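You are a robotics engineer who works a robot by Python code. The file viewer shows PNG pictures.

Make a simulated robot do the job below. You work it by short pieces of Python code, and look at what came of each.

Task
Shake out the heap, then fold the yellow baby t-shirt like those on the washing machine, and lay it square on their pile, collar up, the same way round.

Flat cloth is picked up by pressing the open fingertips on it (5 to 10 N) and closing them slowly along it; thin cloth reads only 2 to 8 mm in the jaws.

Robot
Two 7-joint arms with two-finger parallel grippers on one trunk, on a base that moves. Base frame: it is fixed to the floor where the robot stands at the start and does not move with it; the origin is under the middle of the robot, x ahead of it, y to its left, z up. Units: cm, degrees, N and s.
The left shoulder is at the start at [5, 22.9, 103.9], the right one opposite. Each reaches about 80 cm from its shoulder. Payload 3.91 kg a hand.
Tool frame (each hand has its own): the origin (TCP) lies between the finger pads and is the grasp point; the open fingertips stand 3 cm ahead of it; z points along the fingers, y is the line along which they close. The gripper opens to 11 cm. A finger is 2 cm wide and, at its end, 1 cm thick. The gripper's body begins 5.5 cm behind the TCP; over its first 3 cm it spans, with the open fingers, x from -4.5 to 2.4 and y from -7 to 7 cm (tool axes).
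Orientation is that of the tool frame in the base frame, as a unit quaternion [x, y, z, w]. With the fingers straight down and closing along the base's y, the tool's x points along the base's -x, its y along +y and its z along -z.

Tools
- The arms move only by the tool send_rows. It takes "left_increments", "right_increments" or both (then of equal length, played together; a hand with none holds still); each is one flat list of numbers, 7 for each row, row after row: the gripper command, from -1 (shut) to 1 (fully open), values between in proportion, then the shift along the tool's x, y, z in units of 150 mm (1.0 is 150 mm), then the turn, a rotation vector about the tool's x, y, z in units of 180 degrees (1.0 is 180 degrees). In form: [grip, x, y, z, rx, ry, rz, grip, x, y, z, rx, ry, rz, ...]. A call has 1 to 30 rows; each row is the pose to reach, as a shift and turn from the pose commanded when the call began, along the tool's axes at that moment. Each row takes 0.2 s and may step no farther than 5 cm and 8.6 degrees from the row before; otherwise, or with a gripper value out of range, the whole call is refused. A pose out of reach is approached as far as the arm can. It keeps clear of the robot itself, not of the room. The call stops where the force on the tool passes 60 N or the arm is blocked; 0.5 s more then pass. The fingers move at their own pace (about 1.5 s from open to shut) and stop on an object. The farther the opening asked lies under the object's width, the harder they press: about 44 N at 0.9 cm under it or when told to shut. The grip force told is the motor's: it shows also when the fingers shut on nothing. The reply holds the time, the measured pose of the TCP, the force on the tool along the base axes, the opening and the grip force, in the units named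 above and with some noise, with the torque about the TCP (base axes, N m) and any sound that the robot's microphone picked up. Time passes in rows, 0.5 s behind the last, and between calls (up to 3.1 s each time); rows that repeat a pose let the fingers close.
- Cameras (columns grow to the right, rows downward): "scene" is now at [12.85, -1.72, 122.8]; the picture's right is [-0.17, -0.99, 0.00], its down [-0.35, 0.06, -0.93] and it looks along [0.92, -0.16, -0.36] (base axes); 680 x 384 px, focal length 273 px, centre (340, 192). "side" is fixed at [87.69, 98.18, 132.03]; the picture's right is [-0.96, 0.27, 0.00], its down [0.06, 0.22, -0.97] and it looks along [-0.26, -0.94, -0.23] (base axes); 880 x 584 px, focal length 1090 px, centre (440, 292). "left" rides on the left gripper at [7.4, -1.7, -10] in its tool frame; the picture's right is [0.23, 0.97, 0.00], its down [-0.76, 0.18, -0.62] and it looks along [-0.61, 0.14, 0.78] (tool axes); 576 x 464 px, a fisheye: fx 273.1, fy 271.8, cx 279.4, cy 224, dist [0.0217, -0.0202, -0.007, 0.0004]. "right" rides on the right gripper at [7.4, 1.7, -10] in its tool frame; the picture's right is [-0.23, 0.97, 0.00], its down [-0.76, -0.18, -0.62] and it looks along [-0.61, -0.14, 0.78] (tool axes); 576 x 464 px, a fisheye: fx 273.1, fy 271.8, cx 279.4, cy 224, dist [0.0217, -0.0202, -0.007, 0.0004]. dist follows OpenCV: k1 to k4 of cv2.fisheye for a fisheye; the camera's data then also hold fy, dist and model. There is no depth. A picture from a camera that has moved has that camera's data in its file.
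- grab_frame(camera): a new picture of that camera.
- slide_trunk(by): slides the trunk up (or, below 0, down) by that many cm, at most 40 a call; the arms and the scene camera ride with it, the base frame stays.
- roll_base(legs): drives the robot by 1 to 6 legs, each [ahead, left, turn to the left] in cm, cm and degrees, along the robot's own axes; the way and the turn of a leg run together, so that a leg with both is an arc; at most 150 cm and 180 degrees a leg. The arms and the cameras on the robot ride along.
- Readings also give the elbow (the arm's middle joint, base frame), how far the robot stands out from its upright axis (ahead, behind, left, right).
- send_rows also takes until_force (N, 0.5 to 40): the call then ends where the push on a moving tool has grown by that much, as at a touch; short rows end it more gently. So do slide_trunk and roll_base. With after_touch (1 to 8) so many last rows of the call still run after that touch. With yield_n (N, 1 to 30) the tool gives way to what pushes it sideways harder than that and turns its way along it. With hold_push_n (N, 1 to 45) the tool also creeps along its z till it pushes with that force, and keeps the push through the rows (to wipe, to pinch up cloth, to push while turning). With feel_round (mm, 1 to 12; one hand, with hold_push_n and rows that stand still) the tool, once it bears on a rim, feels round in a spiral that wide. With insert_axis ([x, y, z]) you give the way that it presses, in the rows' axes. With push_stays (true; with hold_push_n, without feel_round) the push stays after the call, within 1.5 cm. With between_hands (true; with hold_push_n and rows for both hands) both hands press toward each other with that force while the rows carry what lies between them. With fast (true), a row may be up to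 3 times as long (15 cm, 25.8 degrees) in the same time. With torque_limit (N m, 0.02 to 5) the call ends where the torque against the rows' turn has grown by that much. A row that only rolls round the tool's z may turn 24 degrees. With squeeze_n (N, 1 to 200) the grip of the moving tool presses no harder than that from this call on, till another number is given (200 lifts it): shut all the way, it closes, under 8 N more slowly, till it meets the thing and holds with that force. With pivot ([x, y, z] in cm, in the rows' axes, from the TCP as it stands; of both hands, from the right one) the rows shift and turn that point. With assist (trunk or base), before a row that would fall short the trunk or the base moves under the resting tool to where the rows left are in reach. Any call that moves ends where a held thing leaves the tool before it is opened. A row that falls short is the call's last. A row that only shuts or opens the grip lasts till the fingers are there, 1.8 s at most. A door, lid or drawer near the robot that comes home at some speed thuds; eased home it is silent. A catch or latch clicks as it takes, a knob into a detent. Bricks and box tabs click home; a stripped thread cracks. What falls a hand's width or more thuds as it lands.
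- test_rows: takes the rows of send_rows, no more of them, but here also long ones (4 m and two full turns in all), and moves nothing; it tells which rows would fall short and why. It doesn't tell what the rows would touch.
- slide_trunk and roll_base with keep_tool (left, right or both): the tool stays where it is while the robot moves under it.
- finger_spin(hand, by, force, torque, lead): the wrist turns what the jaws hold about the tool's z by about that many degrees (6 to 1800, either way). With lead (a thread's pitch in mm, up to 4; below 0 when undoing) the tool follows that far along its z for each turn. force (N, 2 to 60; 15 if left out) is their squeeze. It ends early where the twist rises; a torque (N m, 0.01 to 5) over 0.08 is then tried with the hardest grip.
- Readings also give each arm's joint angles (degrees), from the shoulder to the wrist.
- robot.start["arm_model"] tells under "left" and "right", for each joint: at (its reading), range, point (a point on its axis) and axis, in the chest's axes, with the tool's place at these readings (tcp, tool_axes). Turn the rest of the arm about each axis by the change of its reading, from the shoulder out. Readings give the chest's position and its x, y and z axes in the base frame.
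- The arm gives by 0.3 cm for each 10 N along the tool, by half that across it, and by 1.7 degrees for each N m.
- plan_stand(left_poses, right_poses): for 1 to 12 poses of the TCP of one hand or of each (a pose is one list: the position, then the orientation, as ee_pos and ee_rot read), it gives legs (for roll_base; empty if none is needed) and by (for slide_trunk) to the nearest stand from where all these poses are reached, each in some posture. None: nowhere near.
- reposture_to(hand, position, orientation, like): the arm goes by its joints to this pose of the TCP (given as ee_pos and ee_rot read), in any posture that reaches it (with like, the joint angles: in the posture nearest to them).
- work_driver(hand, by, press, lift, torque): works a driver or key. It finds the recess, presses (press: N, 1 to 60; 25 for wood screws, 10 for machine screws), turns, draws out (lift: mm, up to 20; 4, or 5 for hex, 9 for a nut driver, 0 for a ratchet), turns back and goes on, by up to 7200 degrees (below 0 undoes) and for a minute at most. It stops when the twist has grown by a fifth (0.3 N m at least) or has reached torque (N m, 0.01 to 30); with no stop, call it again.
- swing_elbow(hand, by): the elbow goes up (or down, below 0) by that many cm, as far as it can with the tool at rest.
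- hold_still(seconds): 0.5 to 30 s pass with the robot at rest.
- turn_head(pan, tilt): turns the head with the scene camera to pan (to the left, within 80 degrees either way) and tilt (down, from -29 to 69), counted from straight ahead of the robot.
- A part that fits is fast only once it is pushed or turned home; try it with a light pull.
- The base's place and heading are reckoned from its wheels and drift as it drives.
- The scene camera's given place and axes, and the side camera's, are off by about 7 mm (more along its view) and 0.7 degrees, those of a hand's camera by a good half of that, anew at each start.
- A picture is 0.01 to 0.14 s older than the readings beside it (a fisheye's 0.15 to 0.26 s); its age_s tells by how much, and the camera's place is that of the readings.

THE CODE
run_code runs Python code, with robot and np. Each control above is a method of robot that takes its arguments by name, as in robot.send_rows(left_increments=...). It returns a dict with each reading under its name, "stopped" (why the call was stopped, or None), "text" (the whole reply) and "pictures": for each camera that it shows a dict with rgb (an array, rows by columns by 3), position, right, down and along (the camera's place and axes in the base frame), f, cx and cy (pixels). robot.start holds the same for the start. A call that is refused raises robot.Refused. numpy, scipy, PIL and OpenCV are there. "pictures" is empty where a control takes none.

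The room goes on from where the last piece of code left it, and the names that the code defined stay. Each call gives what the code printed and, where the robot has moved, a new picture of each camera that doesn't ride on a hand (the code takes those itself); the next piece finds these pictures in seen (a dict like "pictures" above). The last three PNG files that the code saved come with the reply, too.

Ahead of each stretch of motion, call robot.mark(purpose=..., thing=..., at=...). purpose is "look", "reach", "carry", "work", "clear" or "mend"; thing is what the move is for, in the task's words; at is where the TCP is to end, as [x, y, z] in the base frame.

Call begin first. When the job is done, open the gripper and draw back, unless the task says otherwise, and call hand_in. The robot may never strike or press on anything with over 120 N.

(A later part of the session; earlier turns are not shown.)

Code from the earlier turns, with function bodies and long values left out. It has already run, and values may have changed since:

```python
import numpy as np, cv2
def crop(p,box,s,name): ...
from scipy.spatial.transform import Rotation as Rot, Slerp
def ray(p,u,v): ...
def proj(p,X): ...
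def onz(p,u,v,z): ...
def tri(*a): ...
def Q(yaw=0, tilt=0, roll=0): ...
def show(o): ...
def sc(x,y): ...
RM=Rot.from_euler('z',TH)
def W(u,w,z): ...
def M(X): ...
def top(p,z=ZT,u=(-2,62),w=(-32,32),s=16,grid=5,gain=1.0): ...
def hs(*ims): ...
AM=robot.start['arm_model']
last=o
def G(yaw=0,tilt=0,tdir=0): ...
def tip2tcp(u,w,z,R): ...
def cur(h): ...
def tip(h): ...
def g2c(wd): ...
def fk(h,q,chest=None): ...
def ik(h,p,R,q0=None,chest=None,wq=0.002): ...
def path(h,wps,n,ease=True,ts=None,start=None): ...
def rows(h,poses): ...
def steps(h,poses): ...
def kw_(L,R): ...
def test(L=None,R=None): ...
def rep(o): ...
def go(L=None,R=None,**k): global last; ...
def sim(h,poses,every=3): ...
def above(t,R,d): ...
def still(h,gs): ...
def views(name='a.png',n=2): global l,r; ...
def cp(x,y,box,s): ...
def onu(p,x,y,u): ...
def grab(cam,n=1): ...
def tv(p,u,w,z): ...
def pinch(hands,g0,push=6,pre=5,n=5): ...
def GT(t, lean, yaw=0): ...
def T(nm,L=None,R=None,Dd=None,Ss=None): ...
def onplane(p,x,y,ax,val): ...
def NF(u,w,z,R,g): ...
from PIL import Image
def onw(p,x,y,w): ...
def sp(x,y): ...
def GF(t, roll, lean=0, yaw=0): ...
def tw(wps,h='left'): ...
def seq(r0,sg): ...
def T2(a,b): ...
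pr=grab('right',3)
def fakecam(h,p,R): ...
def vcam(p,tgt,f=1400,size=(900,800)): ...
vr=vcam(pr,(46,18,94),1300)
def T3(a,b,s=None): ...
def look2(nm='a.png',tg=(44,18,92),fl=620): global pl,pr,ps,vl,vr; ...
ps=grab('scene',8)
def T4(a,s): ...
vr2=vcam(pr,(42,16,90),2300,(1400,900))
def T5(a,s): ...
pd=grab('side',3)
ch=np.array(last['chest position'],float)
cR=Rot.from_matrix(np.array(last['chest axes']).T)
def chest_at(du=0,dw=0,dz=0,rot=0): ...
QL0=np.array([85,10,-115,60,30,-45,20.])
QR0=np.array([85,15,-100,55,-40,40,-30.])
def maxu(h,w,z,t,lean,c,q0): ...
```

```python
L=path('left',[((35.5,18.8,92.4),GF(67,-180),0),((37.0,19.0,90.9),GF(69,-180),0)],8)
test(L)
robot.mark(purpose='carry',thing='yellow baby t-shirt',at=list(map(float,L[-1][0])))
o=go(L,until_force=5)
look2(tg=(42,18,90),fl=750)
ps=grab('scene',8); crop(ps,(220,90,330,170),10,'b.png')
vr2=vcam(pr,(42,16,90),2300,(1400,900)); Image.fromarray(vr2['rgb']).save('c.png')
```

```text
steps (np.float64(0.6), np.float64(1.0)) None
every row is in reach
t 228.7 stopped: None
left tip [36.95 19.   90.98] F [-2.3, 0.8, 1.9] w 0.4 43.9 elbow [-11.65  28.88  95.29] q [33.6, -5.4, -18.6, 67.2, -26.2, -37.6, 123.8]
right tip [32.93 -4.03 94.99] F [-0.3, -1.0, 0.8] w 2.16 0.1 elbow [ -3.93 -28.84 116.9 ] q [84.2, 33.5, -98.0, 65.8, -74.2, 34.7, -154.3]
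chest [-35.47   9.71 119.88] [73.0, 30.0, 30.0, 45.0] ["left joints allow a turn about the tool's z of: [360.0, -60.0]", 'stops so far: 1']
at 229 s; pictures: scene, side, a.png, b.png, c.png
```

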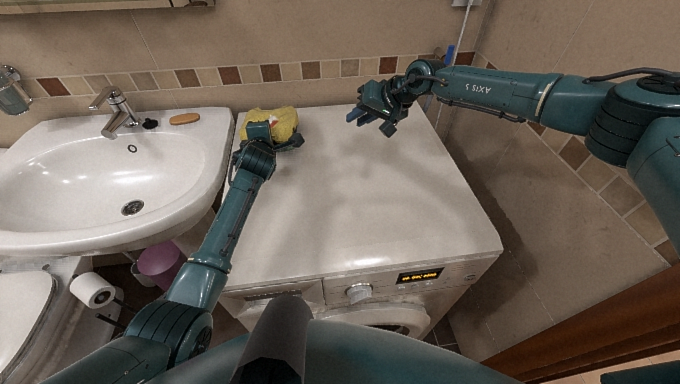

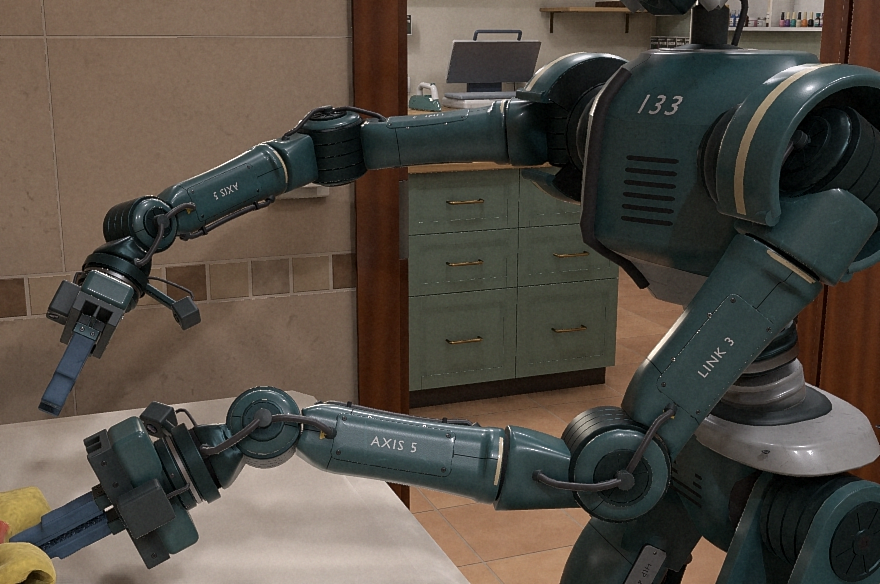

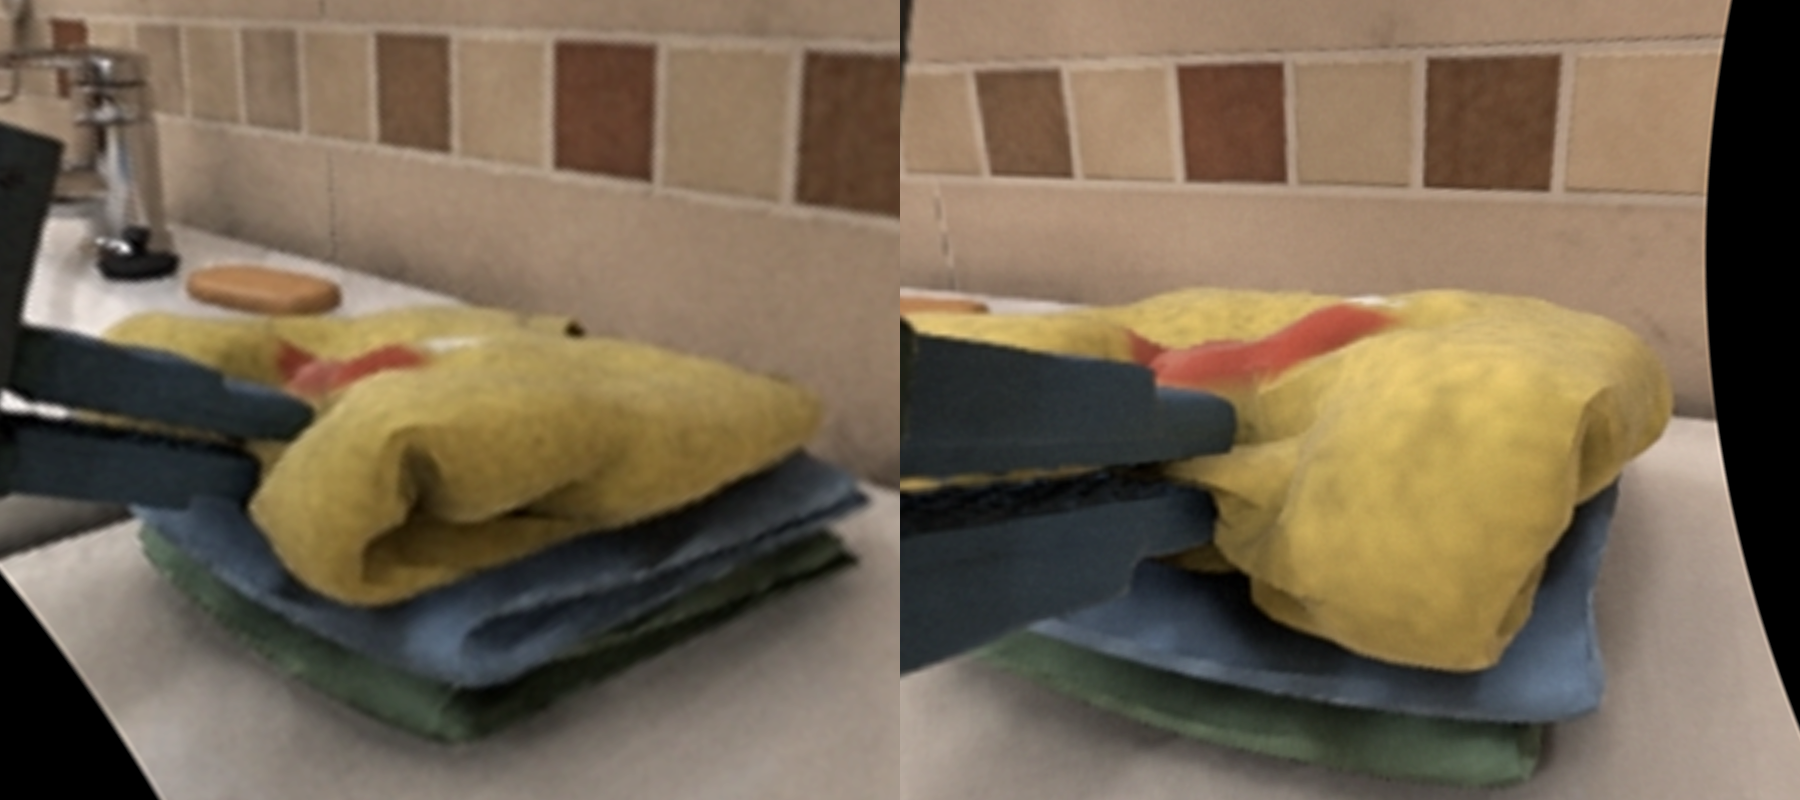

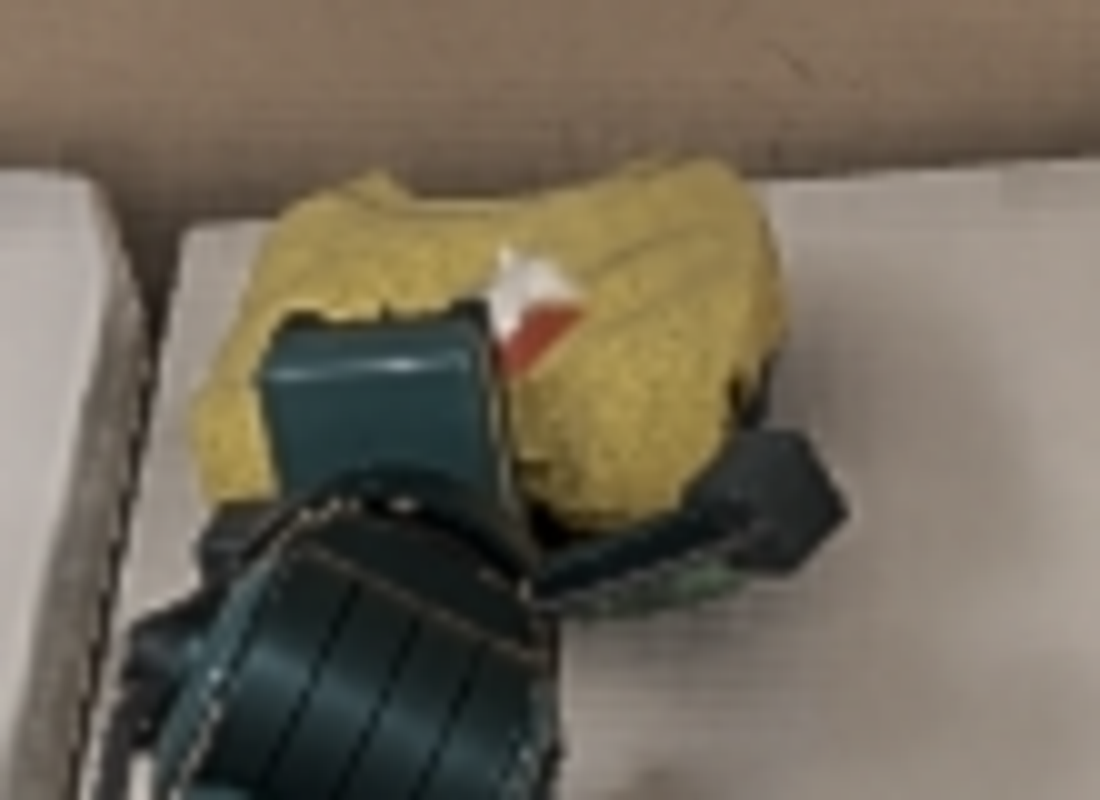

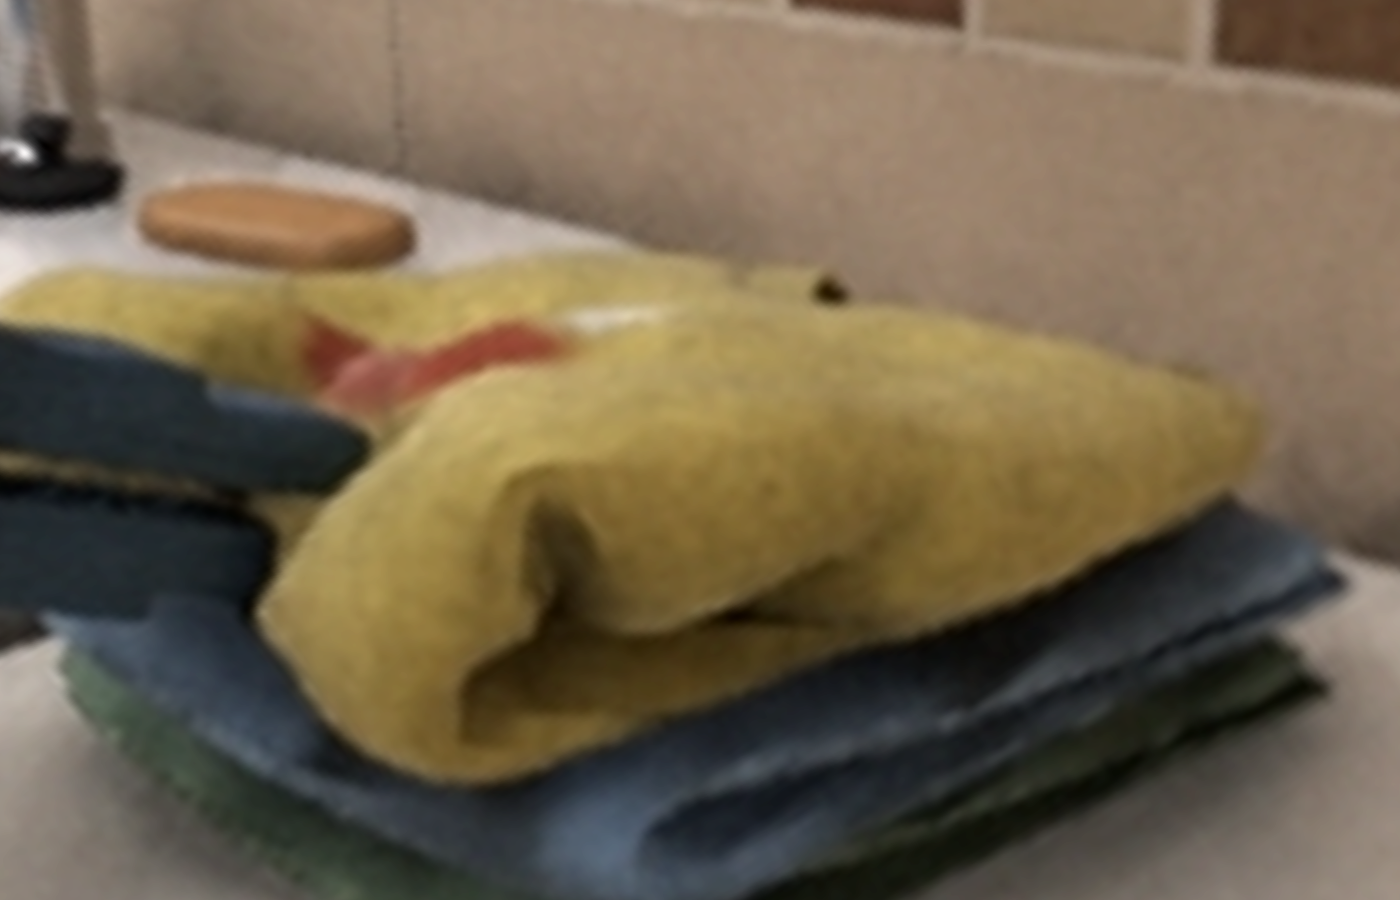

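```python
def pose(tp,R): return list(map(float,tip2tcp(*tp,R)))+list(map(float,R.as_quat()))
for u in (46,48,49,50,51,52):
  for t,ln in ((72,16),):
    o_=robot.plan_stand(left_poses=[pose((u,23,103),GT(t,-ln)),pose((36.5,23,90.5),GT(62,-ln))],right_poses=[pose((u,14,103),GT(t,ln)),pose((36.5,14,90.5),GT(62,ln))])
    print(u,t,o_['text'].replace('\n',' | '))
ps=grab('scene',4)
for nm,(x,y),z in [('roll holder base',(150,345),0),('bin',(165,275),15),('sink front',(90,253),85)]:
    print(nm,M(onz(ps,x,y,z)).round(0))
for x,y in [(650,400),(600,500),(565,560)]: print(onplane(pd,x,y,1,14).round(1))
```

```text
46 72 legs: [[7.5, 37.5, 0.0], [0.0, 0.0, -15.0]] | by: -10.0
48 72 legs: None | by: None
49 72 legs: None | by: None
50 72 legs: None | by: None
51 72 legs: None | by: None
52 72 legs: None | by: None
roll holder base [17. 86.  0.]
bin [42. 79. 15.]
sink front [10. 54. 85.]
[-24.7  14.   94.7]
[-19.2  14.   84.5]
[-15.4  14.   78.5]
at 229 s; pictures: scene, side
```

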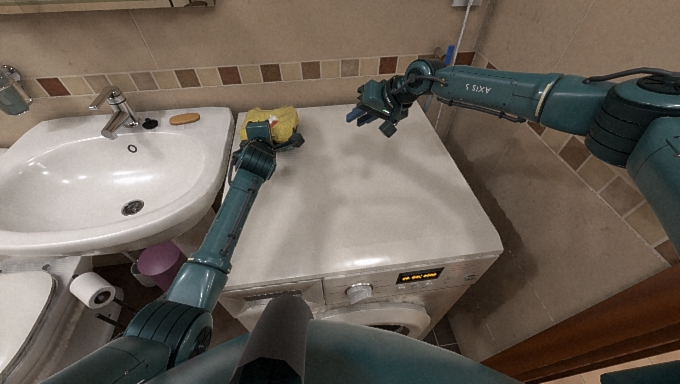

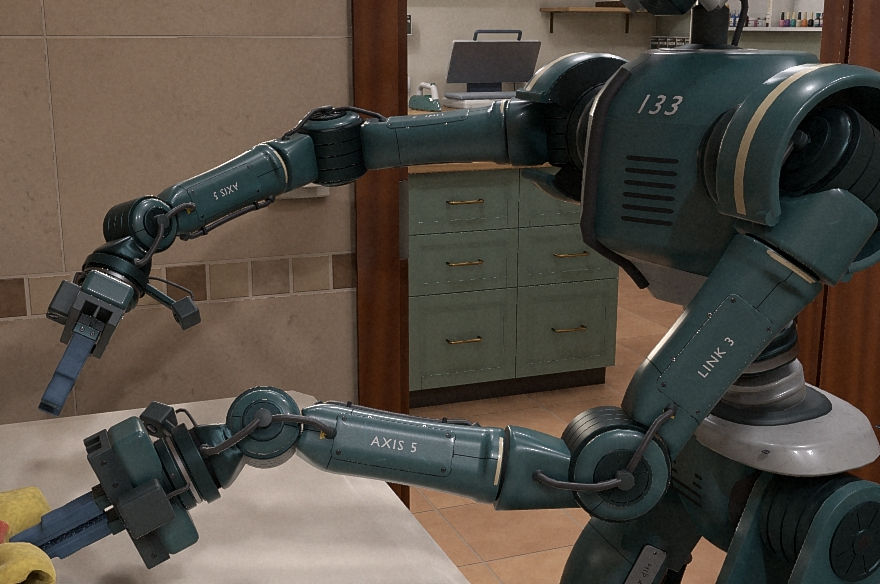

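```python
crop(ps,(0,200,300,384),4,'a.png')
for nm,(x,y),z in [('seat',(52,282),42),('seat',(45,330),42),('seat',(12,384),42),('bowl',(88,260),38),('bowl',(80,330),20),('foot',(112,310),0),('foot',(85,384),0),('holder top',(92,290),62),('holder2',(150,345),10),('holder arm',(98,316),45),('mach foot',(275,335),0)]:
    print(nm,M(onz(ps,x,y,z)).round(0))
for u in (44,45,46,47):
  for lnL,lnR in ((-27,8),(-27,0)):
    o_=robot.plan_stand(left_poses=[pose((u,23,103),GT(68,lnL))],right_poses=[pose((u,14,103),GT(68,lnR))])
    print(u,lnL,lnR,o_['text'].replace('\n',' | '))
for u in (50,52,54,56,58):
    print('R only',u,robot.plan_stand(right_poses=[pose((u,14,103),GT(68,0))])['text'].replace('\n',' | '))
    print('L only',u,robot.plan_stand(left_poses=[pose((u,23,103),GT(68,-27))])['text'].replace('\n',' | '))
```

```text
seat [ 30. 101.  42.]
seat [13. 95. 42.]
seat [-0. 96. 42.]
bowl [40. 96. 38.]
bowl [ 20. 102.  20.]
foot [ 35. 108.   0.]
foot [  6. 107.   0.]
holder top [14. 69. 62.]
holder2 [14. 80. 10.]
holder arm [14. 78. 45.]
mach foot [13. 31.  0.]
44 -27 8 legs: [[15.0, 45.0, 0.0], [0.0, 0.0, -15.0]] | by: -10.0
44 -27 0 legs: [[15.0, 45.0, 0.0], [0.0, 0.0, -15.0]] | by: -10.0
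45 -27 8 legs: [[15.0, 45.0, 0.0], [0.0, 0.0, -15.0]] | by: -10.0
45 -27 0 legs: [[15.0, 45.0, 0.0], [0.0, 0.0, -15.0]] | by: -10.0
46 -27 8 legs: [[15.0, 45.0, 0.0], [0.0, 0.0, -15.0]] | by: -10.0
46 -27 0 legs: [[15.0, 45.0, 0.0], [0.0, 0.0, -15.0]] | by: -10.0
47 -27 8 legs: [[15.0, 45.0, 0.0], [0.0, 0.0, -15.0]] | by: -10.0
47 -27 0 legs: [[15.0, 45.0, 0.0], [0.0, 0.0, -15.0]] | by: -10.0
R only 50 legs: [[15.0, 45.0, 0.0]] | by: 0.0
L only 50 legs: [[0.0, 15.0, 0.0], [0.0, 0.0, -60.0]] | by: 0.0
R only 52 legs: [[0.0, 15.0, 0.0], [0.0, 0.0, 60.0]] | by: 0.0
L only 52 legs: [[0.0, 15.0, 0.0], [0.0, 0.0, -60.0]] | by: 0.0
R only 54 legs: [[0.0, 15.0, 0.0], [0.0, 0.0, 60.0]] | by: 0.0
L only 54 legs: [[0.0, 15.0, 0.0], [0.0, 0.0, -60.0]] | by: -10.0
R only 56 legs: [[0.0, 15.0, 0.0], [0.0, 0.0, 60.0]] | by: -10.0
L only 56 legs: [[0.0, 15.0, 0.0], [0.0, 0.0, -60.0]] | by: -10.0
R only 58 legs: [[15.0, 45.0, 0.0], [0.0, 0.0, 30.0]] | by: 0.0
L only 58 legs: [[15.0, 45.0, 0.0], [0.0, 0.0, -60.0]] | by: 0.0
at 229 s; pictures: scene, side, a.png
```

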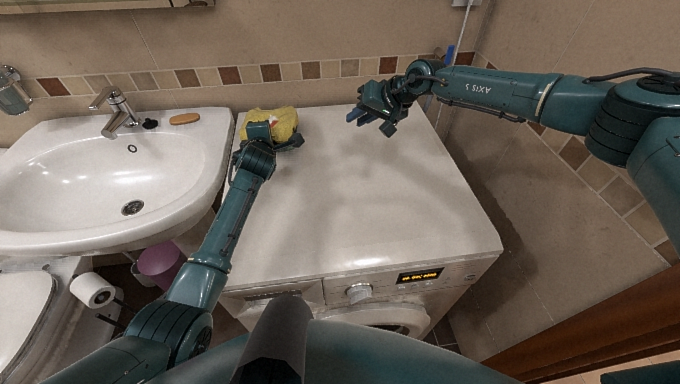

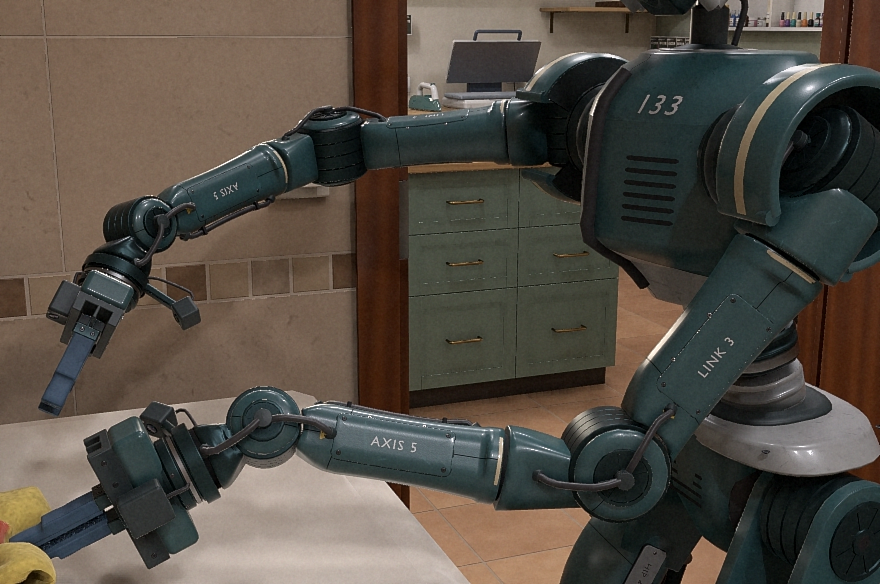

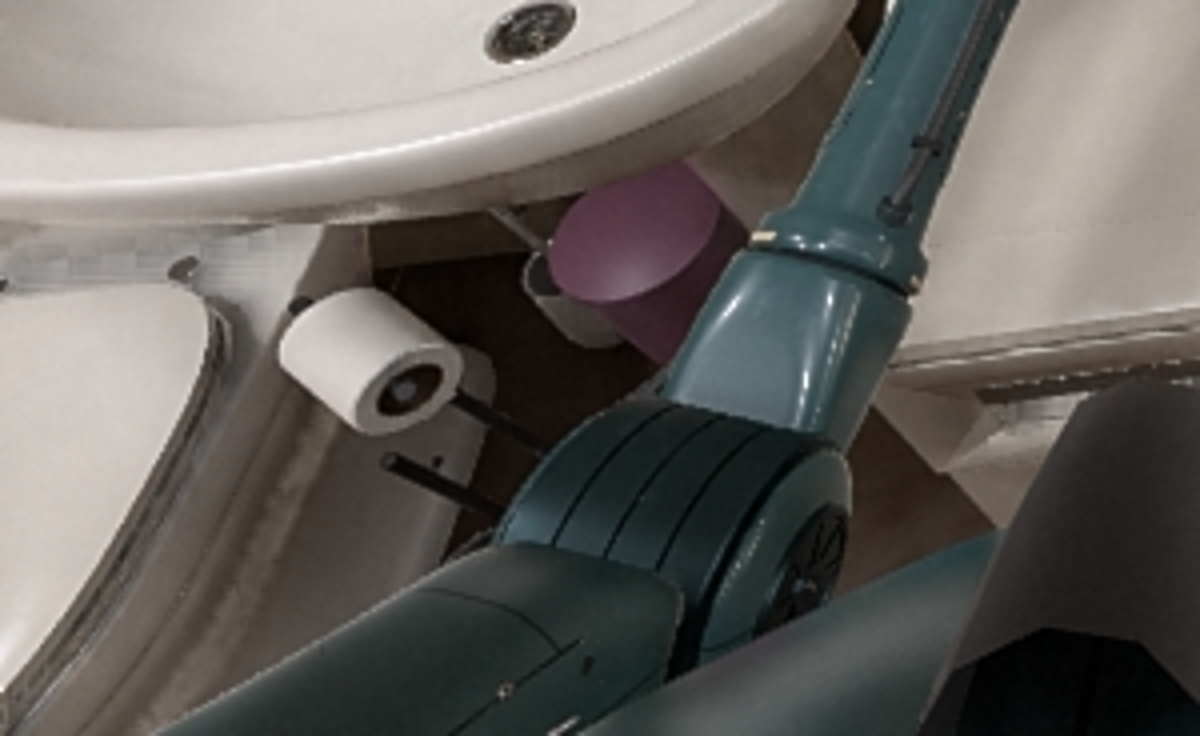

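```python
L=path('left',[((36,18.8,93),GF(68,-180),0),((31,18.5,94.3),GF(66,-180),0),((23.5,18.4,92.6),GF(61,-180),0),((17.5,18.4,89.2),GF(54,-180),0),((14.0,18.4,87.5),GF(50,-180),0)],24)
test(L); sim('left',L,6)
for w in (100,110,120,135):
    print(w,robot.plan_stand(left_poses=[pose((-30,w,105),G(0))])['text'].replace('\n',' | '))
q=None
for tp,R in [((30,2,96),G(-40,40,30)),((18,10,95),GT(38,8)),((15,13.6,87),GT(45,8)),((22,13.6,106),GT(30,8))]:
    q,e,pts=ik('right',tip2tcp(*tp,R),R,q); print(tp,round(e,2),q.round(0),M(pts[3]).round(0))
tw([((30,2,96),G(-40,40,30),2),((18,10,95),GT(38,8),2),((15,13.6,87),GT(45,8),2),((22,13.6,106),GT(30,8),2)],'right')
```

```text
steps (np.float64(1.5), np.float64(1.4)) None
every row is in reach
left 5 err 0.00 [ 30.  -5. -20.  80. -21. -48. 118.] elbow [-13.31  29.33  94.09] wrist [ 13.49  18.62 102.53]
left 11 err 0.00 [ 18.  -3. -23. 100. -21. -61. 115.] elbow [-18.86  29.87  91.13] wrist [  6.05  18.41 103.46]
left 17 err 0.00 [  8.  -3. -25. 110. -21. -69. 114.] elbow [-24.14  30.32  89.52] wrist [  0.33  18.4  102.3 ]
left 23 err 0.00 [  2.  -2. -26. 116. -22. -73. 114.] elbow [-27.29  30.56  89.03] wrist [ -2.85  18.4  101.64]
100 legs: [[0.0, 22.5, 0.0]] | by: 0.0
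110 legs: [[0.0, 30.0, 0.0]] | by: 0.0
120 legs: [[0.0, 45.0, 0.0]] | by: 0.0
135 legs: [[0.0, 60.0, 0.0]] | by: 0.0
(30, 2, 96) 0.0 [  86.   29.  -97.   79. -110.   44.  -80.] [ -3. -27. 118.]
(18, 10, 95) 0.0 [  76.   21.  -89.  103. -140.   76.   -6.] [ -2. -22. 113.]
(15, 13.6, 87) 0.0 [  67.   14.  -97.  100. -161.   76.    5.] [ -3. -19. 107.]
(22, 13.6, 106) 0.0 [  84.    9.  -73.   83. -123.   87.  -23.] [  0. -16. 117.]
right hand would fall short: row 3 (row 3: the arm would meet the other arm; short by 2.7 cm and 2.0 degrees; another posture of the arm reaches the last pose; with assist the robot looks for a place from which the rows are in reach)
at 229 s; pictures: scene, side
```

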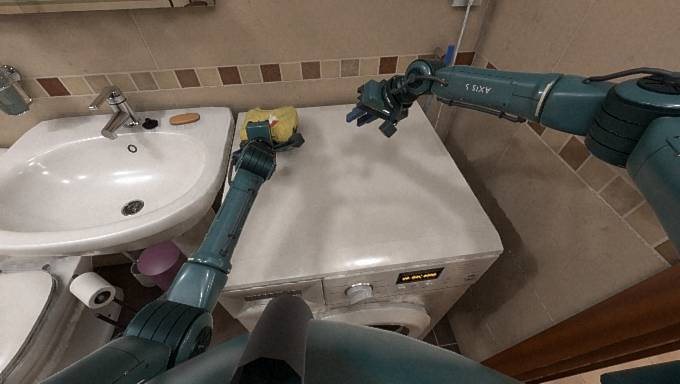

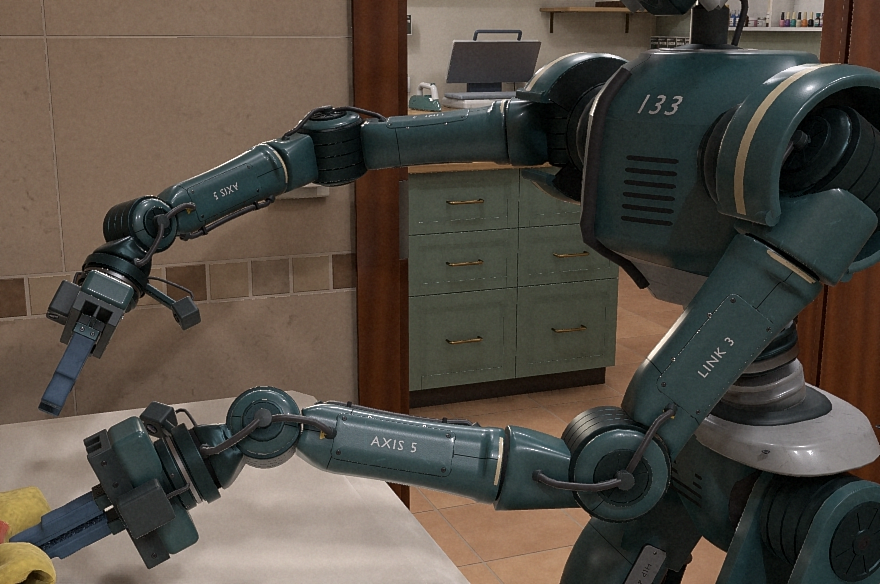

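```python
robot.mark(purpose='mend',thing='yellow baby t-shirt',at=list(map(float,L[-1][0])))
o=go(L,until_force=8) if False else go(L)
ps=grab('scene',6); pd=grab('side',4); pl=grab('left',3); pr=grab('right',3)
hs(top(ps,87,(8,58),(3,33),14,gain=1.2), Image.fromarray(pd['rgb']).crop((0,424,340,584)).resize((1360,640),Image.BICUBIC)).save('b.png')
hs(Image.fromarray(vcam(pl,(28,18,87),600)['rgb']),Image.fromarray(vcam(pr,(32,18,87),800)['rgb'])).save('c.png')
```

```text
t 233.8 stopped: None
left tip [14.02 18.47 87.45] F [-0.6, 0.5, -0.5] w 0.4 43.7 elbow [-26.61  31.96  88.99] q [3.5, 0.7, -28.0, 115.9, -20.3, -73.8, 116.4]
right tip [32.96 -4.03 94.97] F [-0.6, -0.9, 0.8] w 2.16 0.1 elbow [ -3.94 -28.94 116.91] q [84.3, 33.6, -98.0, 65.9, -74.2, 34.8, -154.3]
chest [-35.43   9.71 119.8 ] [70.0, 30.0, 30.0, 45.0] ["left joints allow a turn about the tool's z of: [360.0, 0.0]", 'stops so far: 1']
at 234 s; pictures: scene, side, b.png, c.png
```

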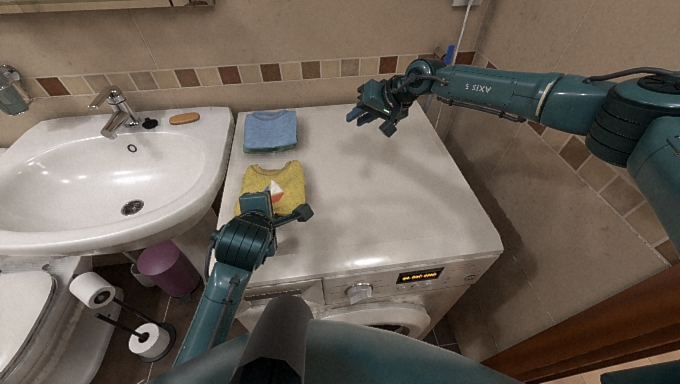

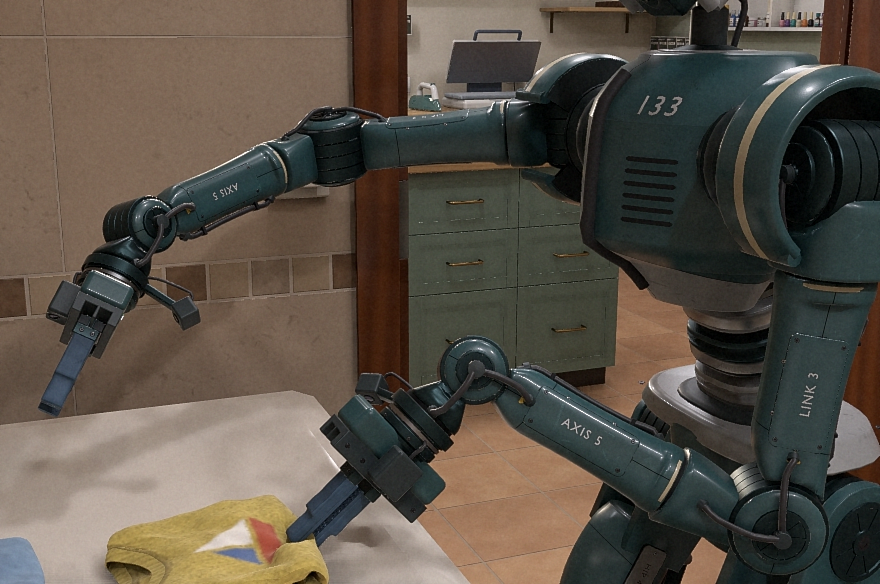

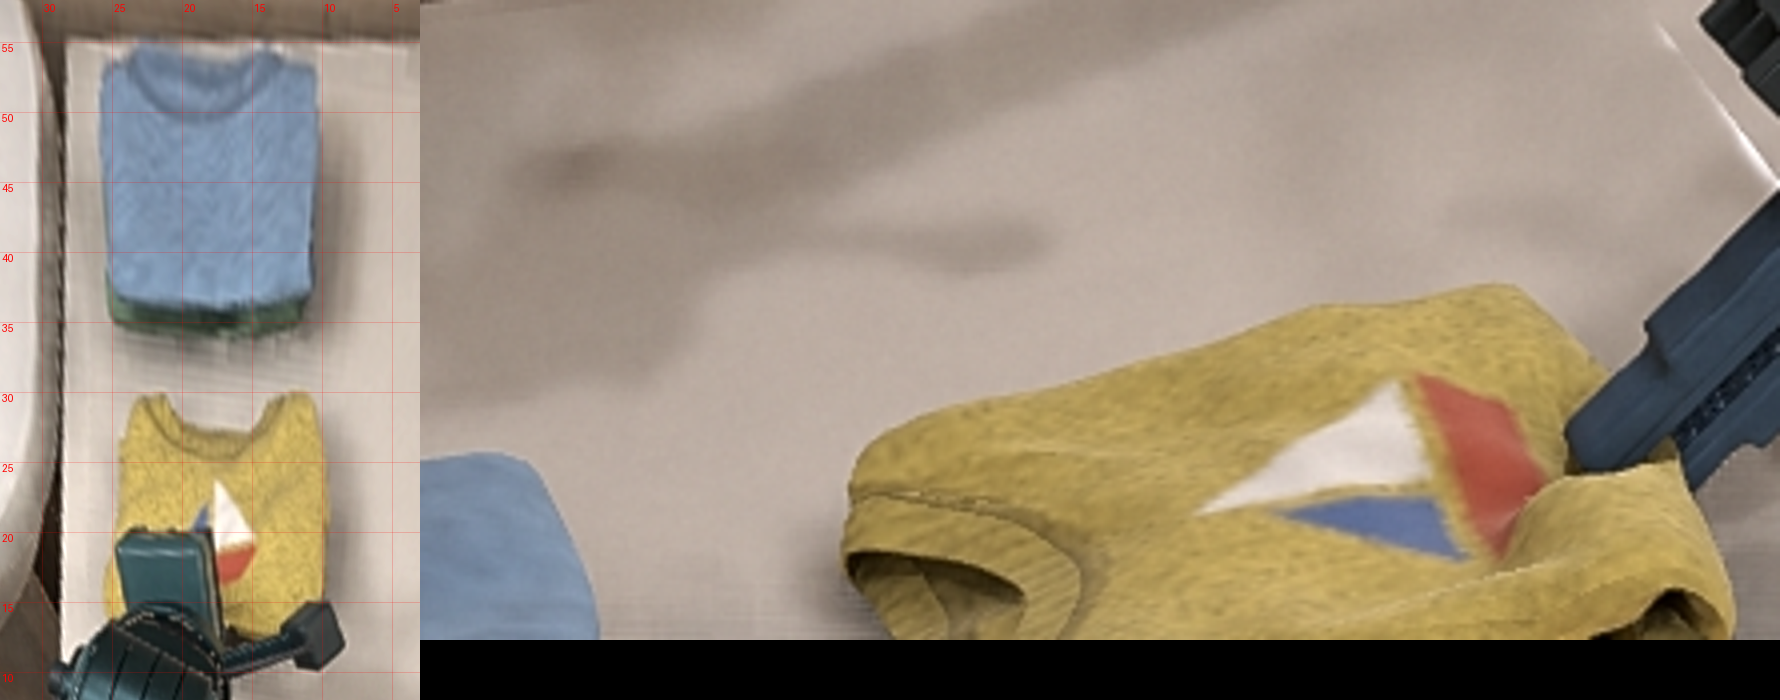

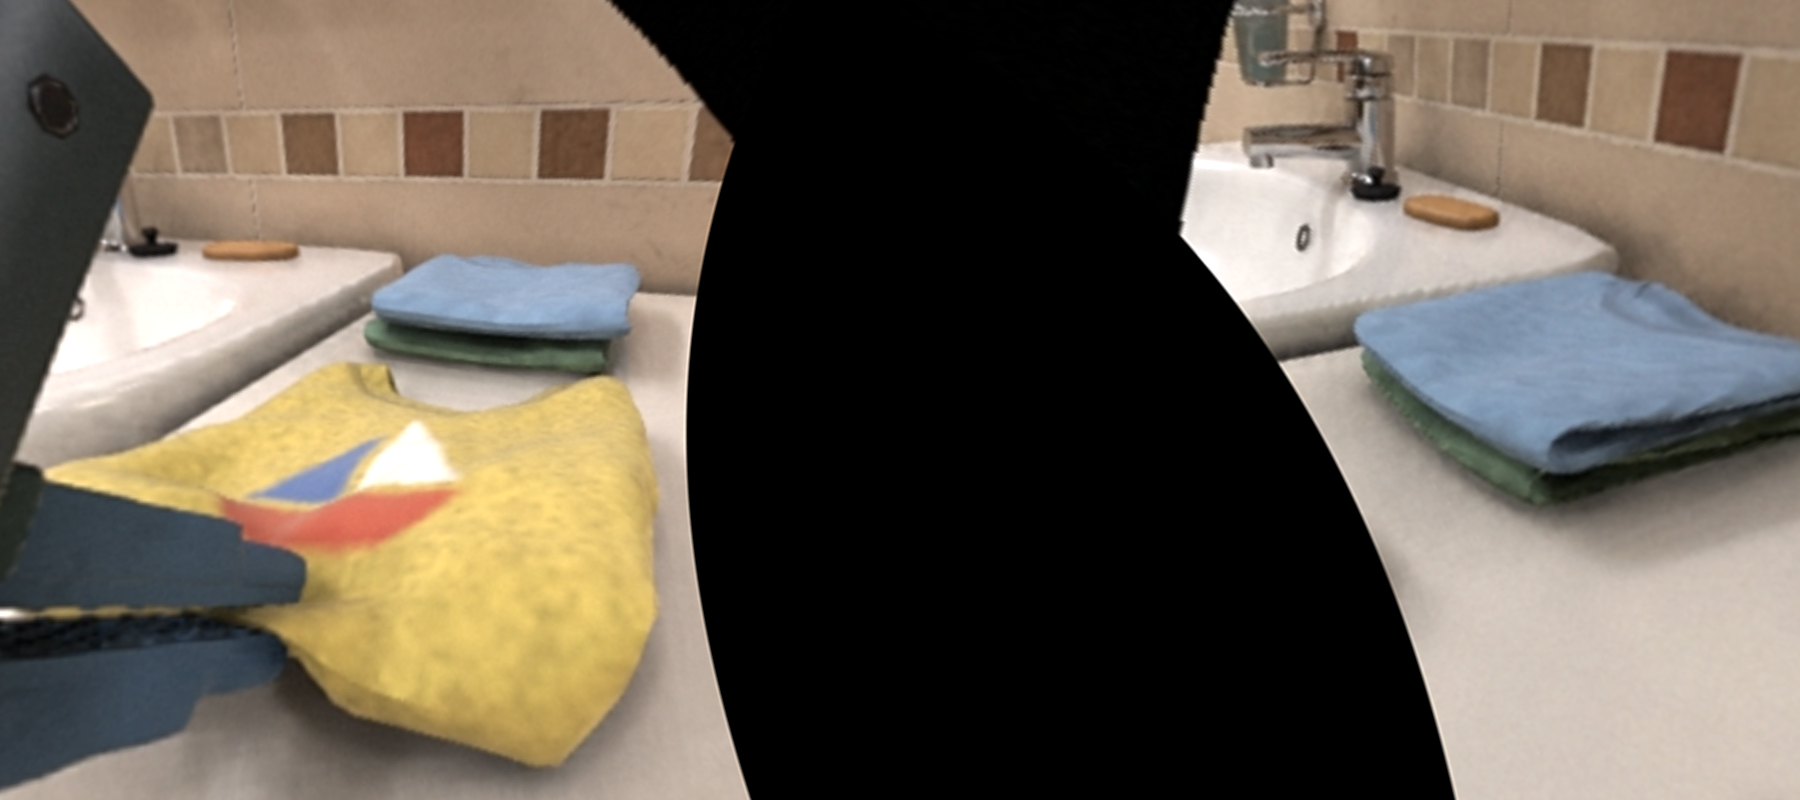

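```python
ch=np.array(last['chest position'],float); cR=Rot.from_matrix(np.array(last['chest axes']).T)
c0=M(ch); hd0=np.degrees(np.arctan2(*RM.inv().apply(cR.apply([1,0,0]))[[1,0]])); print(c0,hd0)
SL=np.array(AM['left']['point'][1]); SR=np.array(AM['right']['point'][1]); print(SL,SR)
def reach(cu,cw,hd,h,w,z,t,lean,Lm=61.6):
    S=np.array([cu,cw,c0[2]])+Rot.from_euler('z',hd,degrees=True).apply([5,22.9 if h=='left' else -22.9,0])
    d=RM.inv().apply(GT(t,lean).apply([0,0,22.]))
    r=Lm**2-(w-d[1]-S[1])**2-(z-d[2]-S[2])**2
    return S[0]+np.sqrt(max(r,0))+d[0]
for lnL,lnR in ((-22,14),(-26,10),(-30,6)):
    res=[]
    for cw in np.arange(30,66,1.0):
        dw=cw-29.5
        cu=-np.sqrt(max(33.3**2-dw**2,0)); cu=min(cu,-19)
        for hd in np.arange(-35,5,1.0):
            res.append((min(reach(cu,cw,hd,'left',23.1,103,70,lnL),reach(cu,cw,hd,'right',13.7,103,70,lnR)),cu,cw,hd))
    res.sort(reverse=True); print(lnL,lnR,np.round(res[0],1))
    for cw in (36,42,48,52,56): print('   ',np.round(max(r for r in res if r[2]==cw),1))
```

```text
[-35.43   9.71 119.8 ] -0.3874671667265362
[ 5.  22.9  0. ] [  5.  -22.9   0. ]
-22 14 [ 53.1 -19.   57.  -20. ]
    [ 49.5 -32.7  36.   -9. ]
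    [ 49.3 -30.9  42.  -12. ]
    [ 49.9 -27.7  48.  -15. ]
    [ 50.9 -24.5  52.  -17. ]
    [ 52.5 -20.2  56.  -20. ]
-26 10 [ 54. -19.  57. -20.]
    [ 49.8 -32.7  36.   -9. ]
    [ 49.9 -30.9  42.  -12. ]
    [ 50.6 -27.7  48.  -15. ]
    [ 51.5 -24.5  52.  -17. ]
    [ 53.5 -20.2  56.  -20. ]
-30 6 [ 54.6 -19.   57.  -21. ]
    [ 49.7 -32.7  36.  -10. ]
    [ 49.9 -30.9  42.  -12. ]
    [ 50.8 -27.7  48.  -16. ]
    [ 52.1 -24.5  52.  -18. ]
    [ 54.3 -20.2  56.  -20. ]
at 234 s; pictures: none, as the robot has not moved
```

```python
RF=GF(50,-180); yv=np.array([np.cos(np.radians(50)),0,np.sin(np.radians(50))]); t0=tip('left')
c1=t0+1.1*yv+np.array([0,0,-0.2])
L1=path('left',[(c1,RF,2.6),(c1+np.array([-3.0,0.2,1.2]),RF,2.8)],7,ease=False,ts=[4/7,1])
test(L1)
GL=GT(43,-25); GRr=GT(42,11)
st=L1[-1]
L2=path('left',[((10.5,20,92.5),GF(45,-150,-4),3.2),((10.5,22,94),GF(42,-90,-12),4.0),((11,22.8,93),GF(42,-35,-20),4.8),NF(10,22.8,88.6,GL,5.3)],30,start=st)
R2=path('right',[((27,1,96.5),G(-35,42,32),2.6),((17,8.5,96),GT(40,14,10),4.0),NF(10,13.0,88.6,GRr,5.3)],30)
print(steps('right',R2)); sim('right',R2,6); sim('left',L2,6)
idx=list(range(2,30,3))
print(robot.test_rows(**kw_([L1[-1]]+[L2[i] for i in idx],[still('right',[2.2])[0]]+[R2[i] for i in idx]))['text'])
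```

```text
steps (np.float64(1.5), np.float64(0.1)) None
every row is in reach
(np.float64(2.0), np.float64(3.5))
right 5 err 0.00 [  89.   35. -104.   76.  -87.   31. -125.] elbow [ -4.16 -29.52 118.85] wrist [ 19.32 -12.23 111.53]
right 11 err 0.00 [  88.   35. -100.   91. -115.   42.  -76.] elbow [ -4.23 -29.61 118.53] wrist [ 14.14  -6.5  112.85]
right 17 err 0.00 [  83.   35.  -94.  102. -128.   51.  -42.] elbow [ -4.3  -29.41 116.33] wrist [  9.02  -2.71 112.69]
right 23 err 0.00 [  75.   29.  -90.  111. -142.   67.  -11.] elbow [ -3.38 -26.45 112.74] wrist [  2.4    3.02 111.46]
right 29 err 0.00 [  68.   18.  -94.  110. -156.   79.    4.] elbow [ -2.72 -21.19 108.63] wrist [ -2.48   8.79 106.42]
left 5 err 0.00 [  8.   9. -31. 128. -10. -89.  98.] elbow [-24.2   36.4   89.57] wrist [ -5.3   20.94 107.12]
left 11 err 0.00 [ 18.  27. -35. 131.  11. -89.  66.] elbow [-19.94  45.46  93.49] wrist [ -4.61  25.01 109.33]
left 17 err 0.00 [ 25.  42. -41. 131.  25. -77.  31.] elbow [-18.55  52.34  98.9 ] wrist [ -3.86  28.26 109.32]
left 23 err 0.00 [ 32.  53. -52. 128.  32. -59. -10.] elbow [-18.39  56.28 103.62] wrist [ -2.61  30.96 107.35]
left 29 err 0.00 [ 36.  56. -59. 124.  33. -49. -31.] elbow [-18.28  57.16 105.09] wrist [ -1.66  32.11 104.99]
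every row is in reach
at 234 s; pictures: scene, side
```

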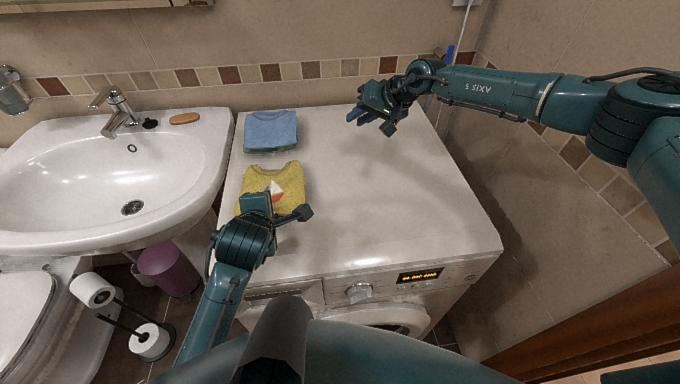

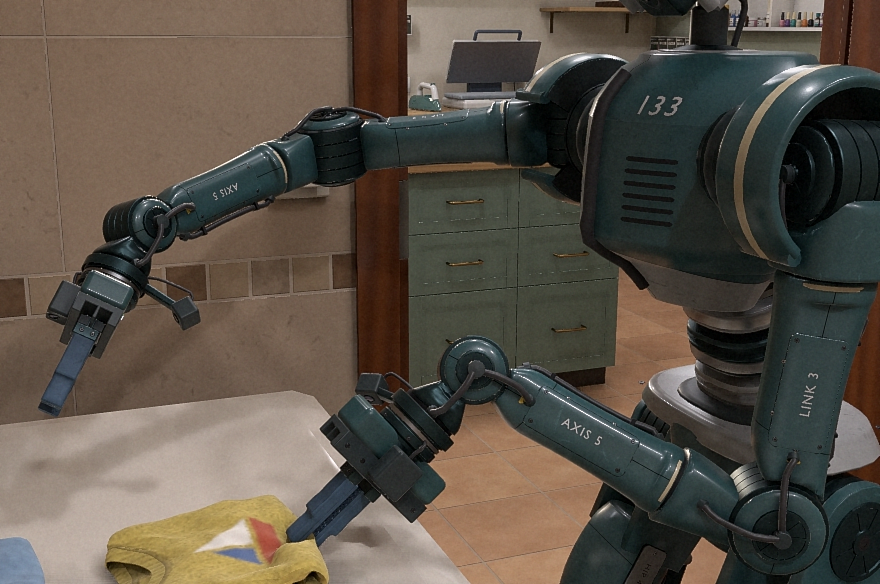

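```python
robot.mark(purpose='mend',thing='yellow baby t-shirt',at=list(map(float,L2[-1][0])))
o=go(L1)
L2=path('left',[((10.5,20,92.5),GF(45,-150,-4),3.2),((10.5,22,94),GF(42,-90,-12),4.0),((11,22.8,93),GF(42,-35,-20),4.8),NF(10,22.8,88.6,GL,5.3)],30)
R2=path('right',[((27,1,96.5),G(-35,42,32),2.6),((17,8.5,96),GT(40,14,10),4.0),NF(10,13.0,88.6,GRr,5.3)],30)
print(steps('left',L2))
o=go(L2,R2)
ps=grab('scene',6); pd=grab('side',4); pl=grab('left',3); pr=grab('right',3)
hs(top(ps,87,(5,35),(3,33),22,gain=1.2), Image.fromarray(pd['rgb']).crop((80,424,400,584)).resize((1280,640),Image.BICUBIC)).save('b.png')
hs(Image.fromarray(vcam(pl,(17,19,87),600)['rgb']),Image.fromarray(vcam(pr,(17,17,87),500)['rgb'])).save('c.png')
hs(top(pl,87,(5,35),(3,33),24),top(pr,87,(5,35),(3,33),24)).save('a.png')
```

```text
t 235.9 stopped: None
left tip [11.75 18.7  89.26] F [-0.2, 0.3, -0.4] w 2.85 0.0 elbow [-27.42  32.85  88.9 ] q [2.1, 2.3, -30.3, 122.0, -21.3, -78.5, 117.7]
right tip [32.97 -4.03 94.96] F [-0.5, -1.0, 0.5] w 2.16 0.0 elbow [ -3.93 -28.86 116.91] q [84.3, 33.6, -98.0, 65.8, -74.2, 34.8, -154.3]
chest [-35.42   9.71 119.83] [70.0, 30.0, 30.0, 45.0] ["left joints allow a turn about the tool's z of: [360.0, 0.0]", 'stops so far: 1']
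(np.float64(0.8), np.float64(7.6))
t 242.4 stopped: None
left tip [11.91 22.8  90.44] F [-0.6, 0.2, -0.2] w 5.4 0.1 elbow [-18.23  57.22 105.21] q [36.0, 55.8, -58.9, 124.1, 32.8, -49.2, -30.5]
right tip [12.04 13.02 90.45] F [0.0, -0.4, 0.4] w 5.36 0.0 elbow [ -0.92 -20.33 113.9 ] q [79.7, 16.4, -105.1, 110.3, -150.3, 73.8, 14.1]
chest [-35.41   9.7  119.81] [50.0, 30.0, 54.0, 35.0] ["left joints allow a turn about the tool's z of: [210.0, -240.0]", "right joints allow a turn about the tool's z of: [180.0, -230.0]", 'stops so far: 1']
at 242 s; pictures: scene, side, b.png, c.png, a.png
```

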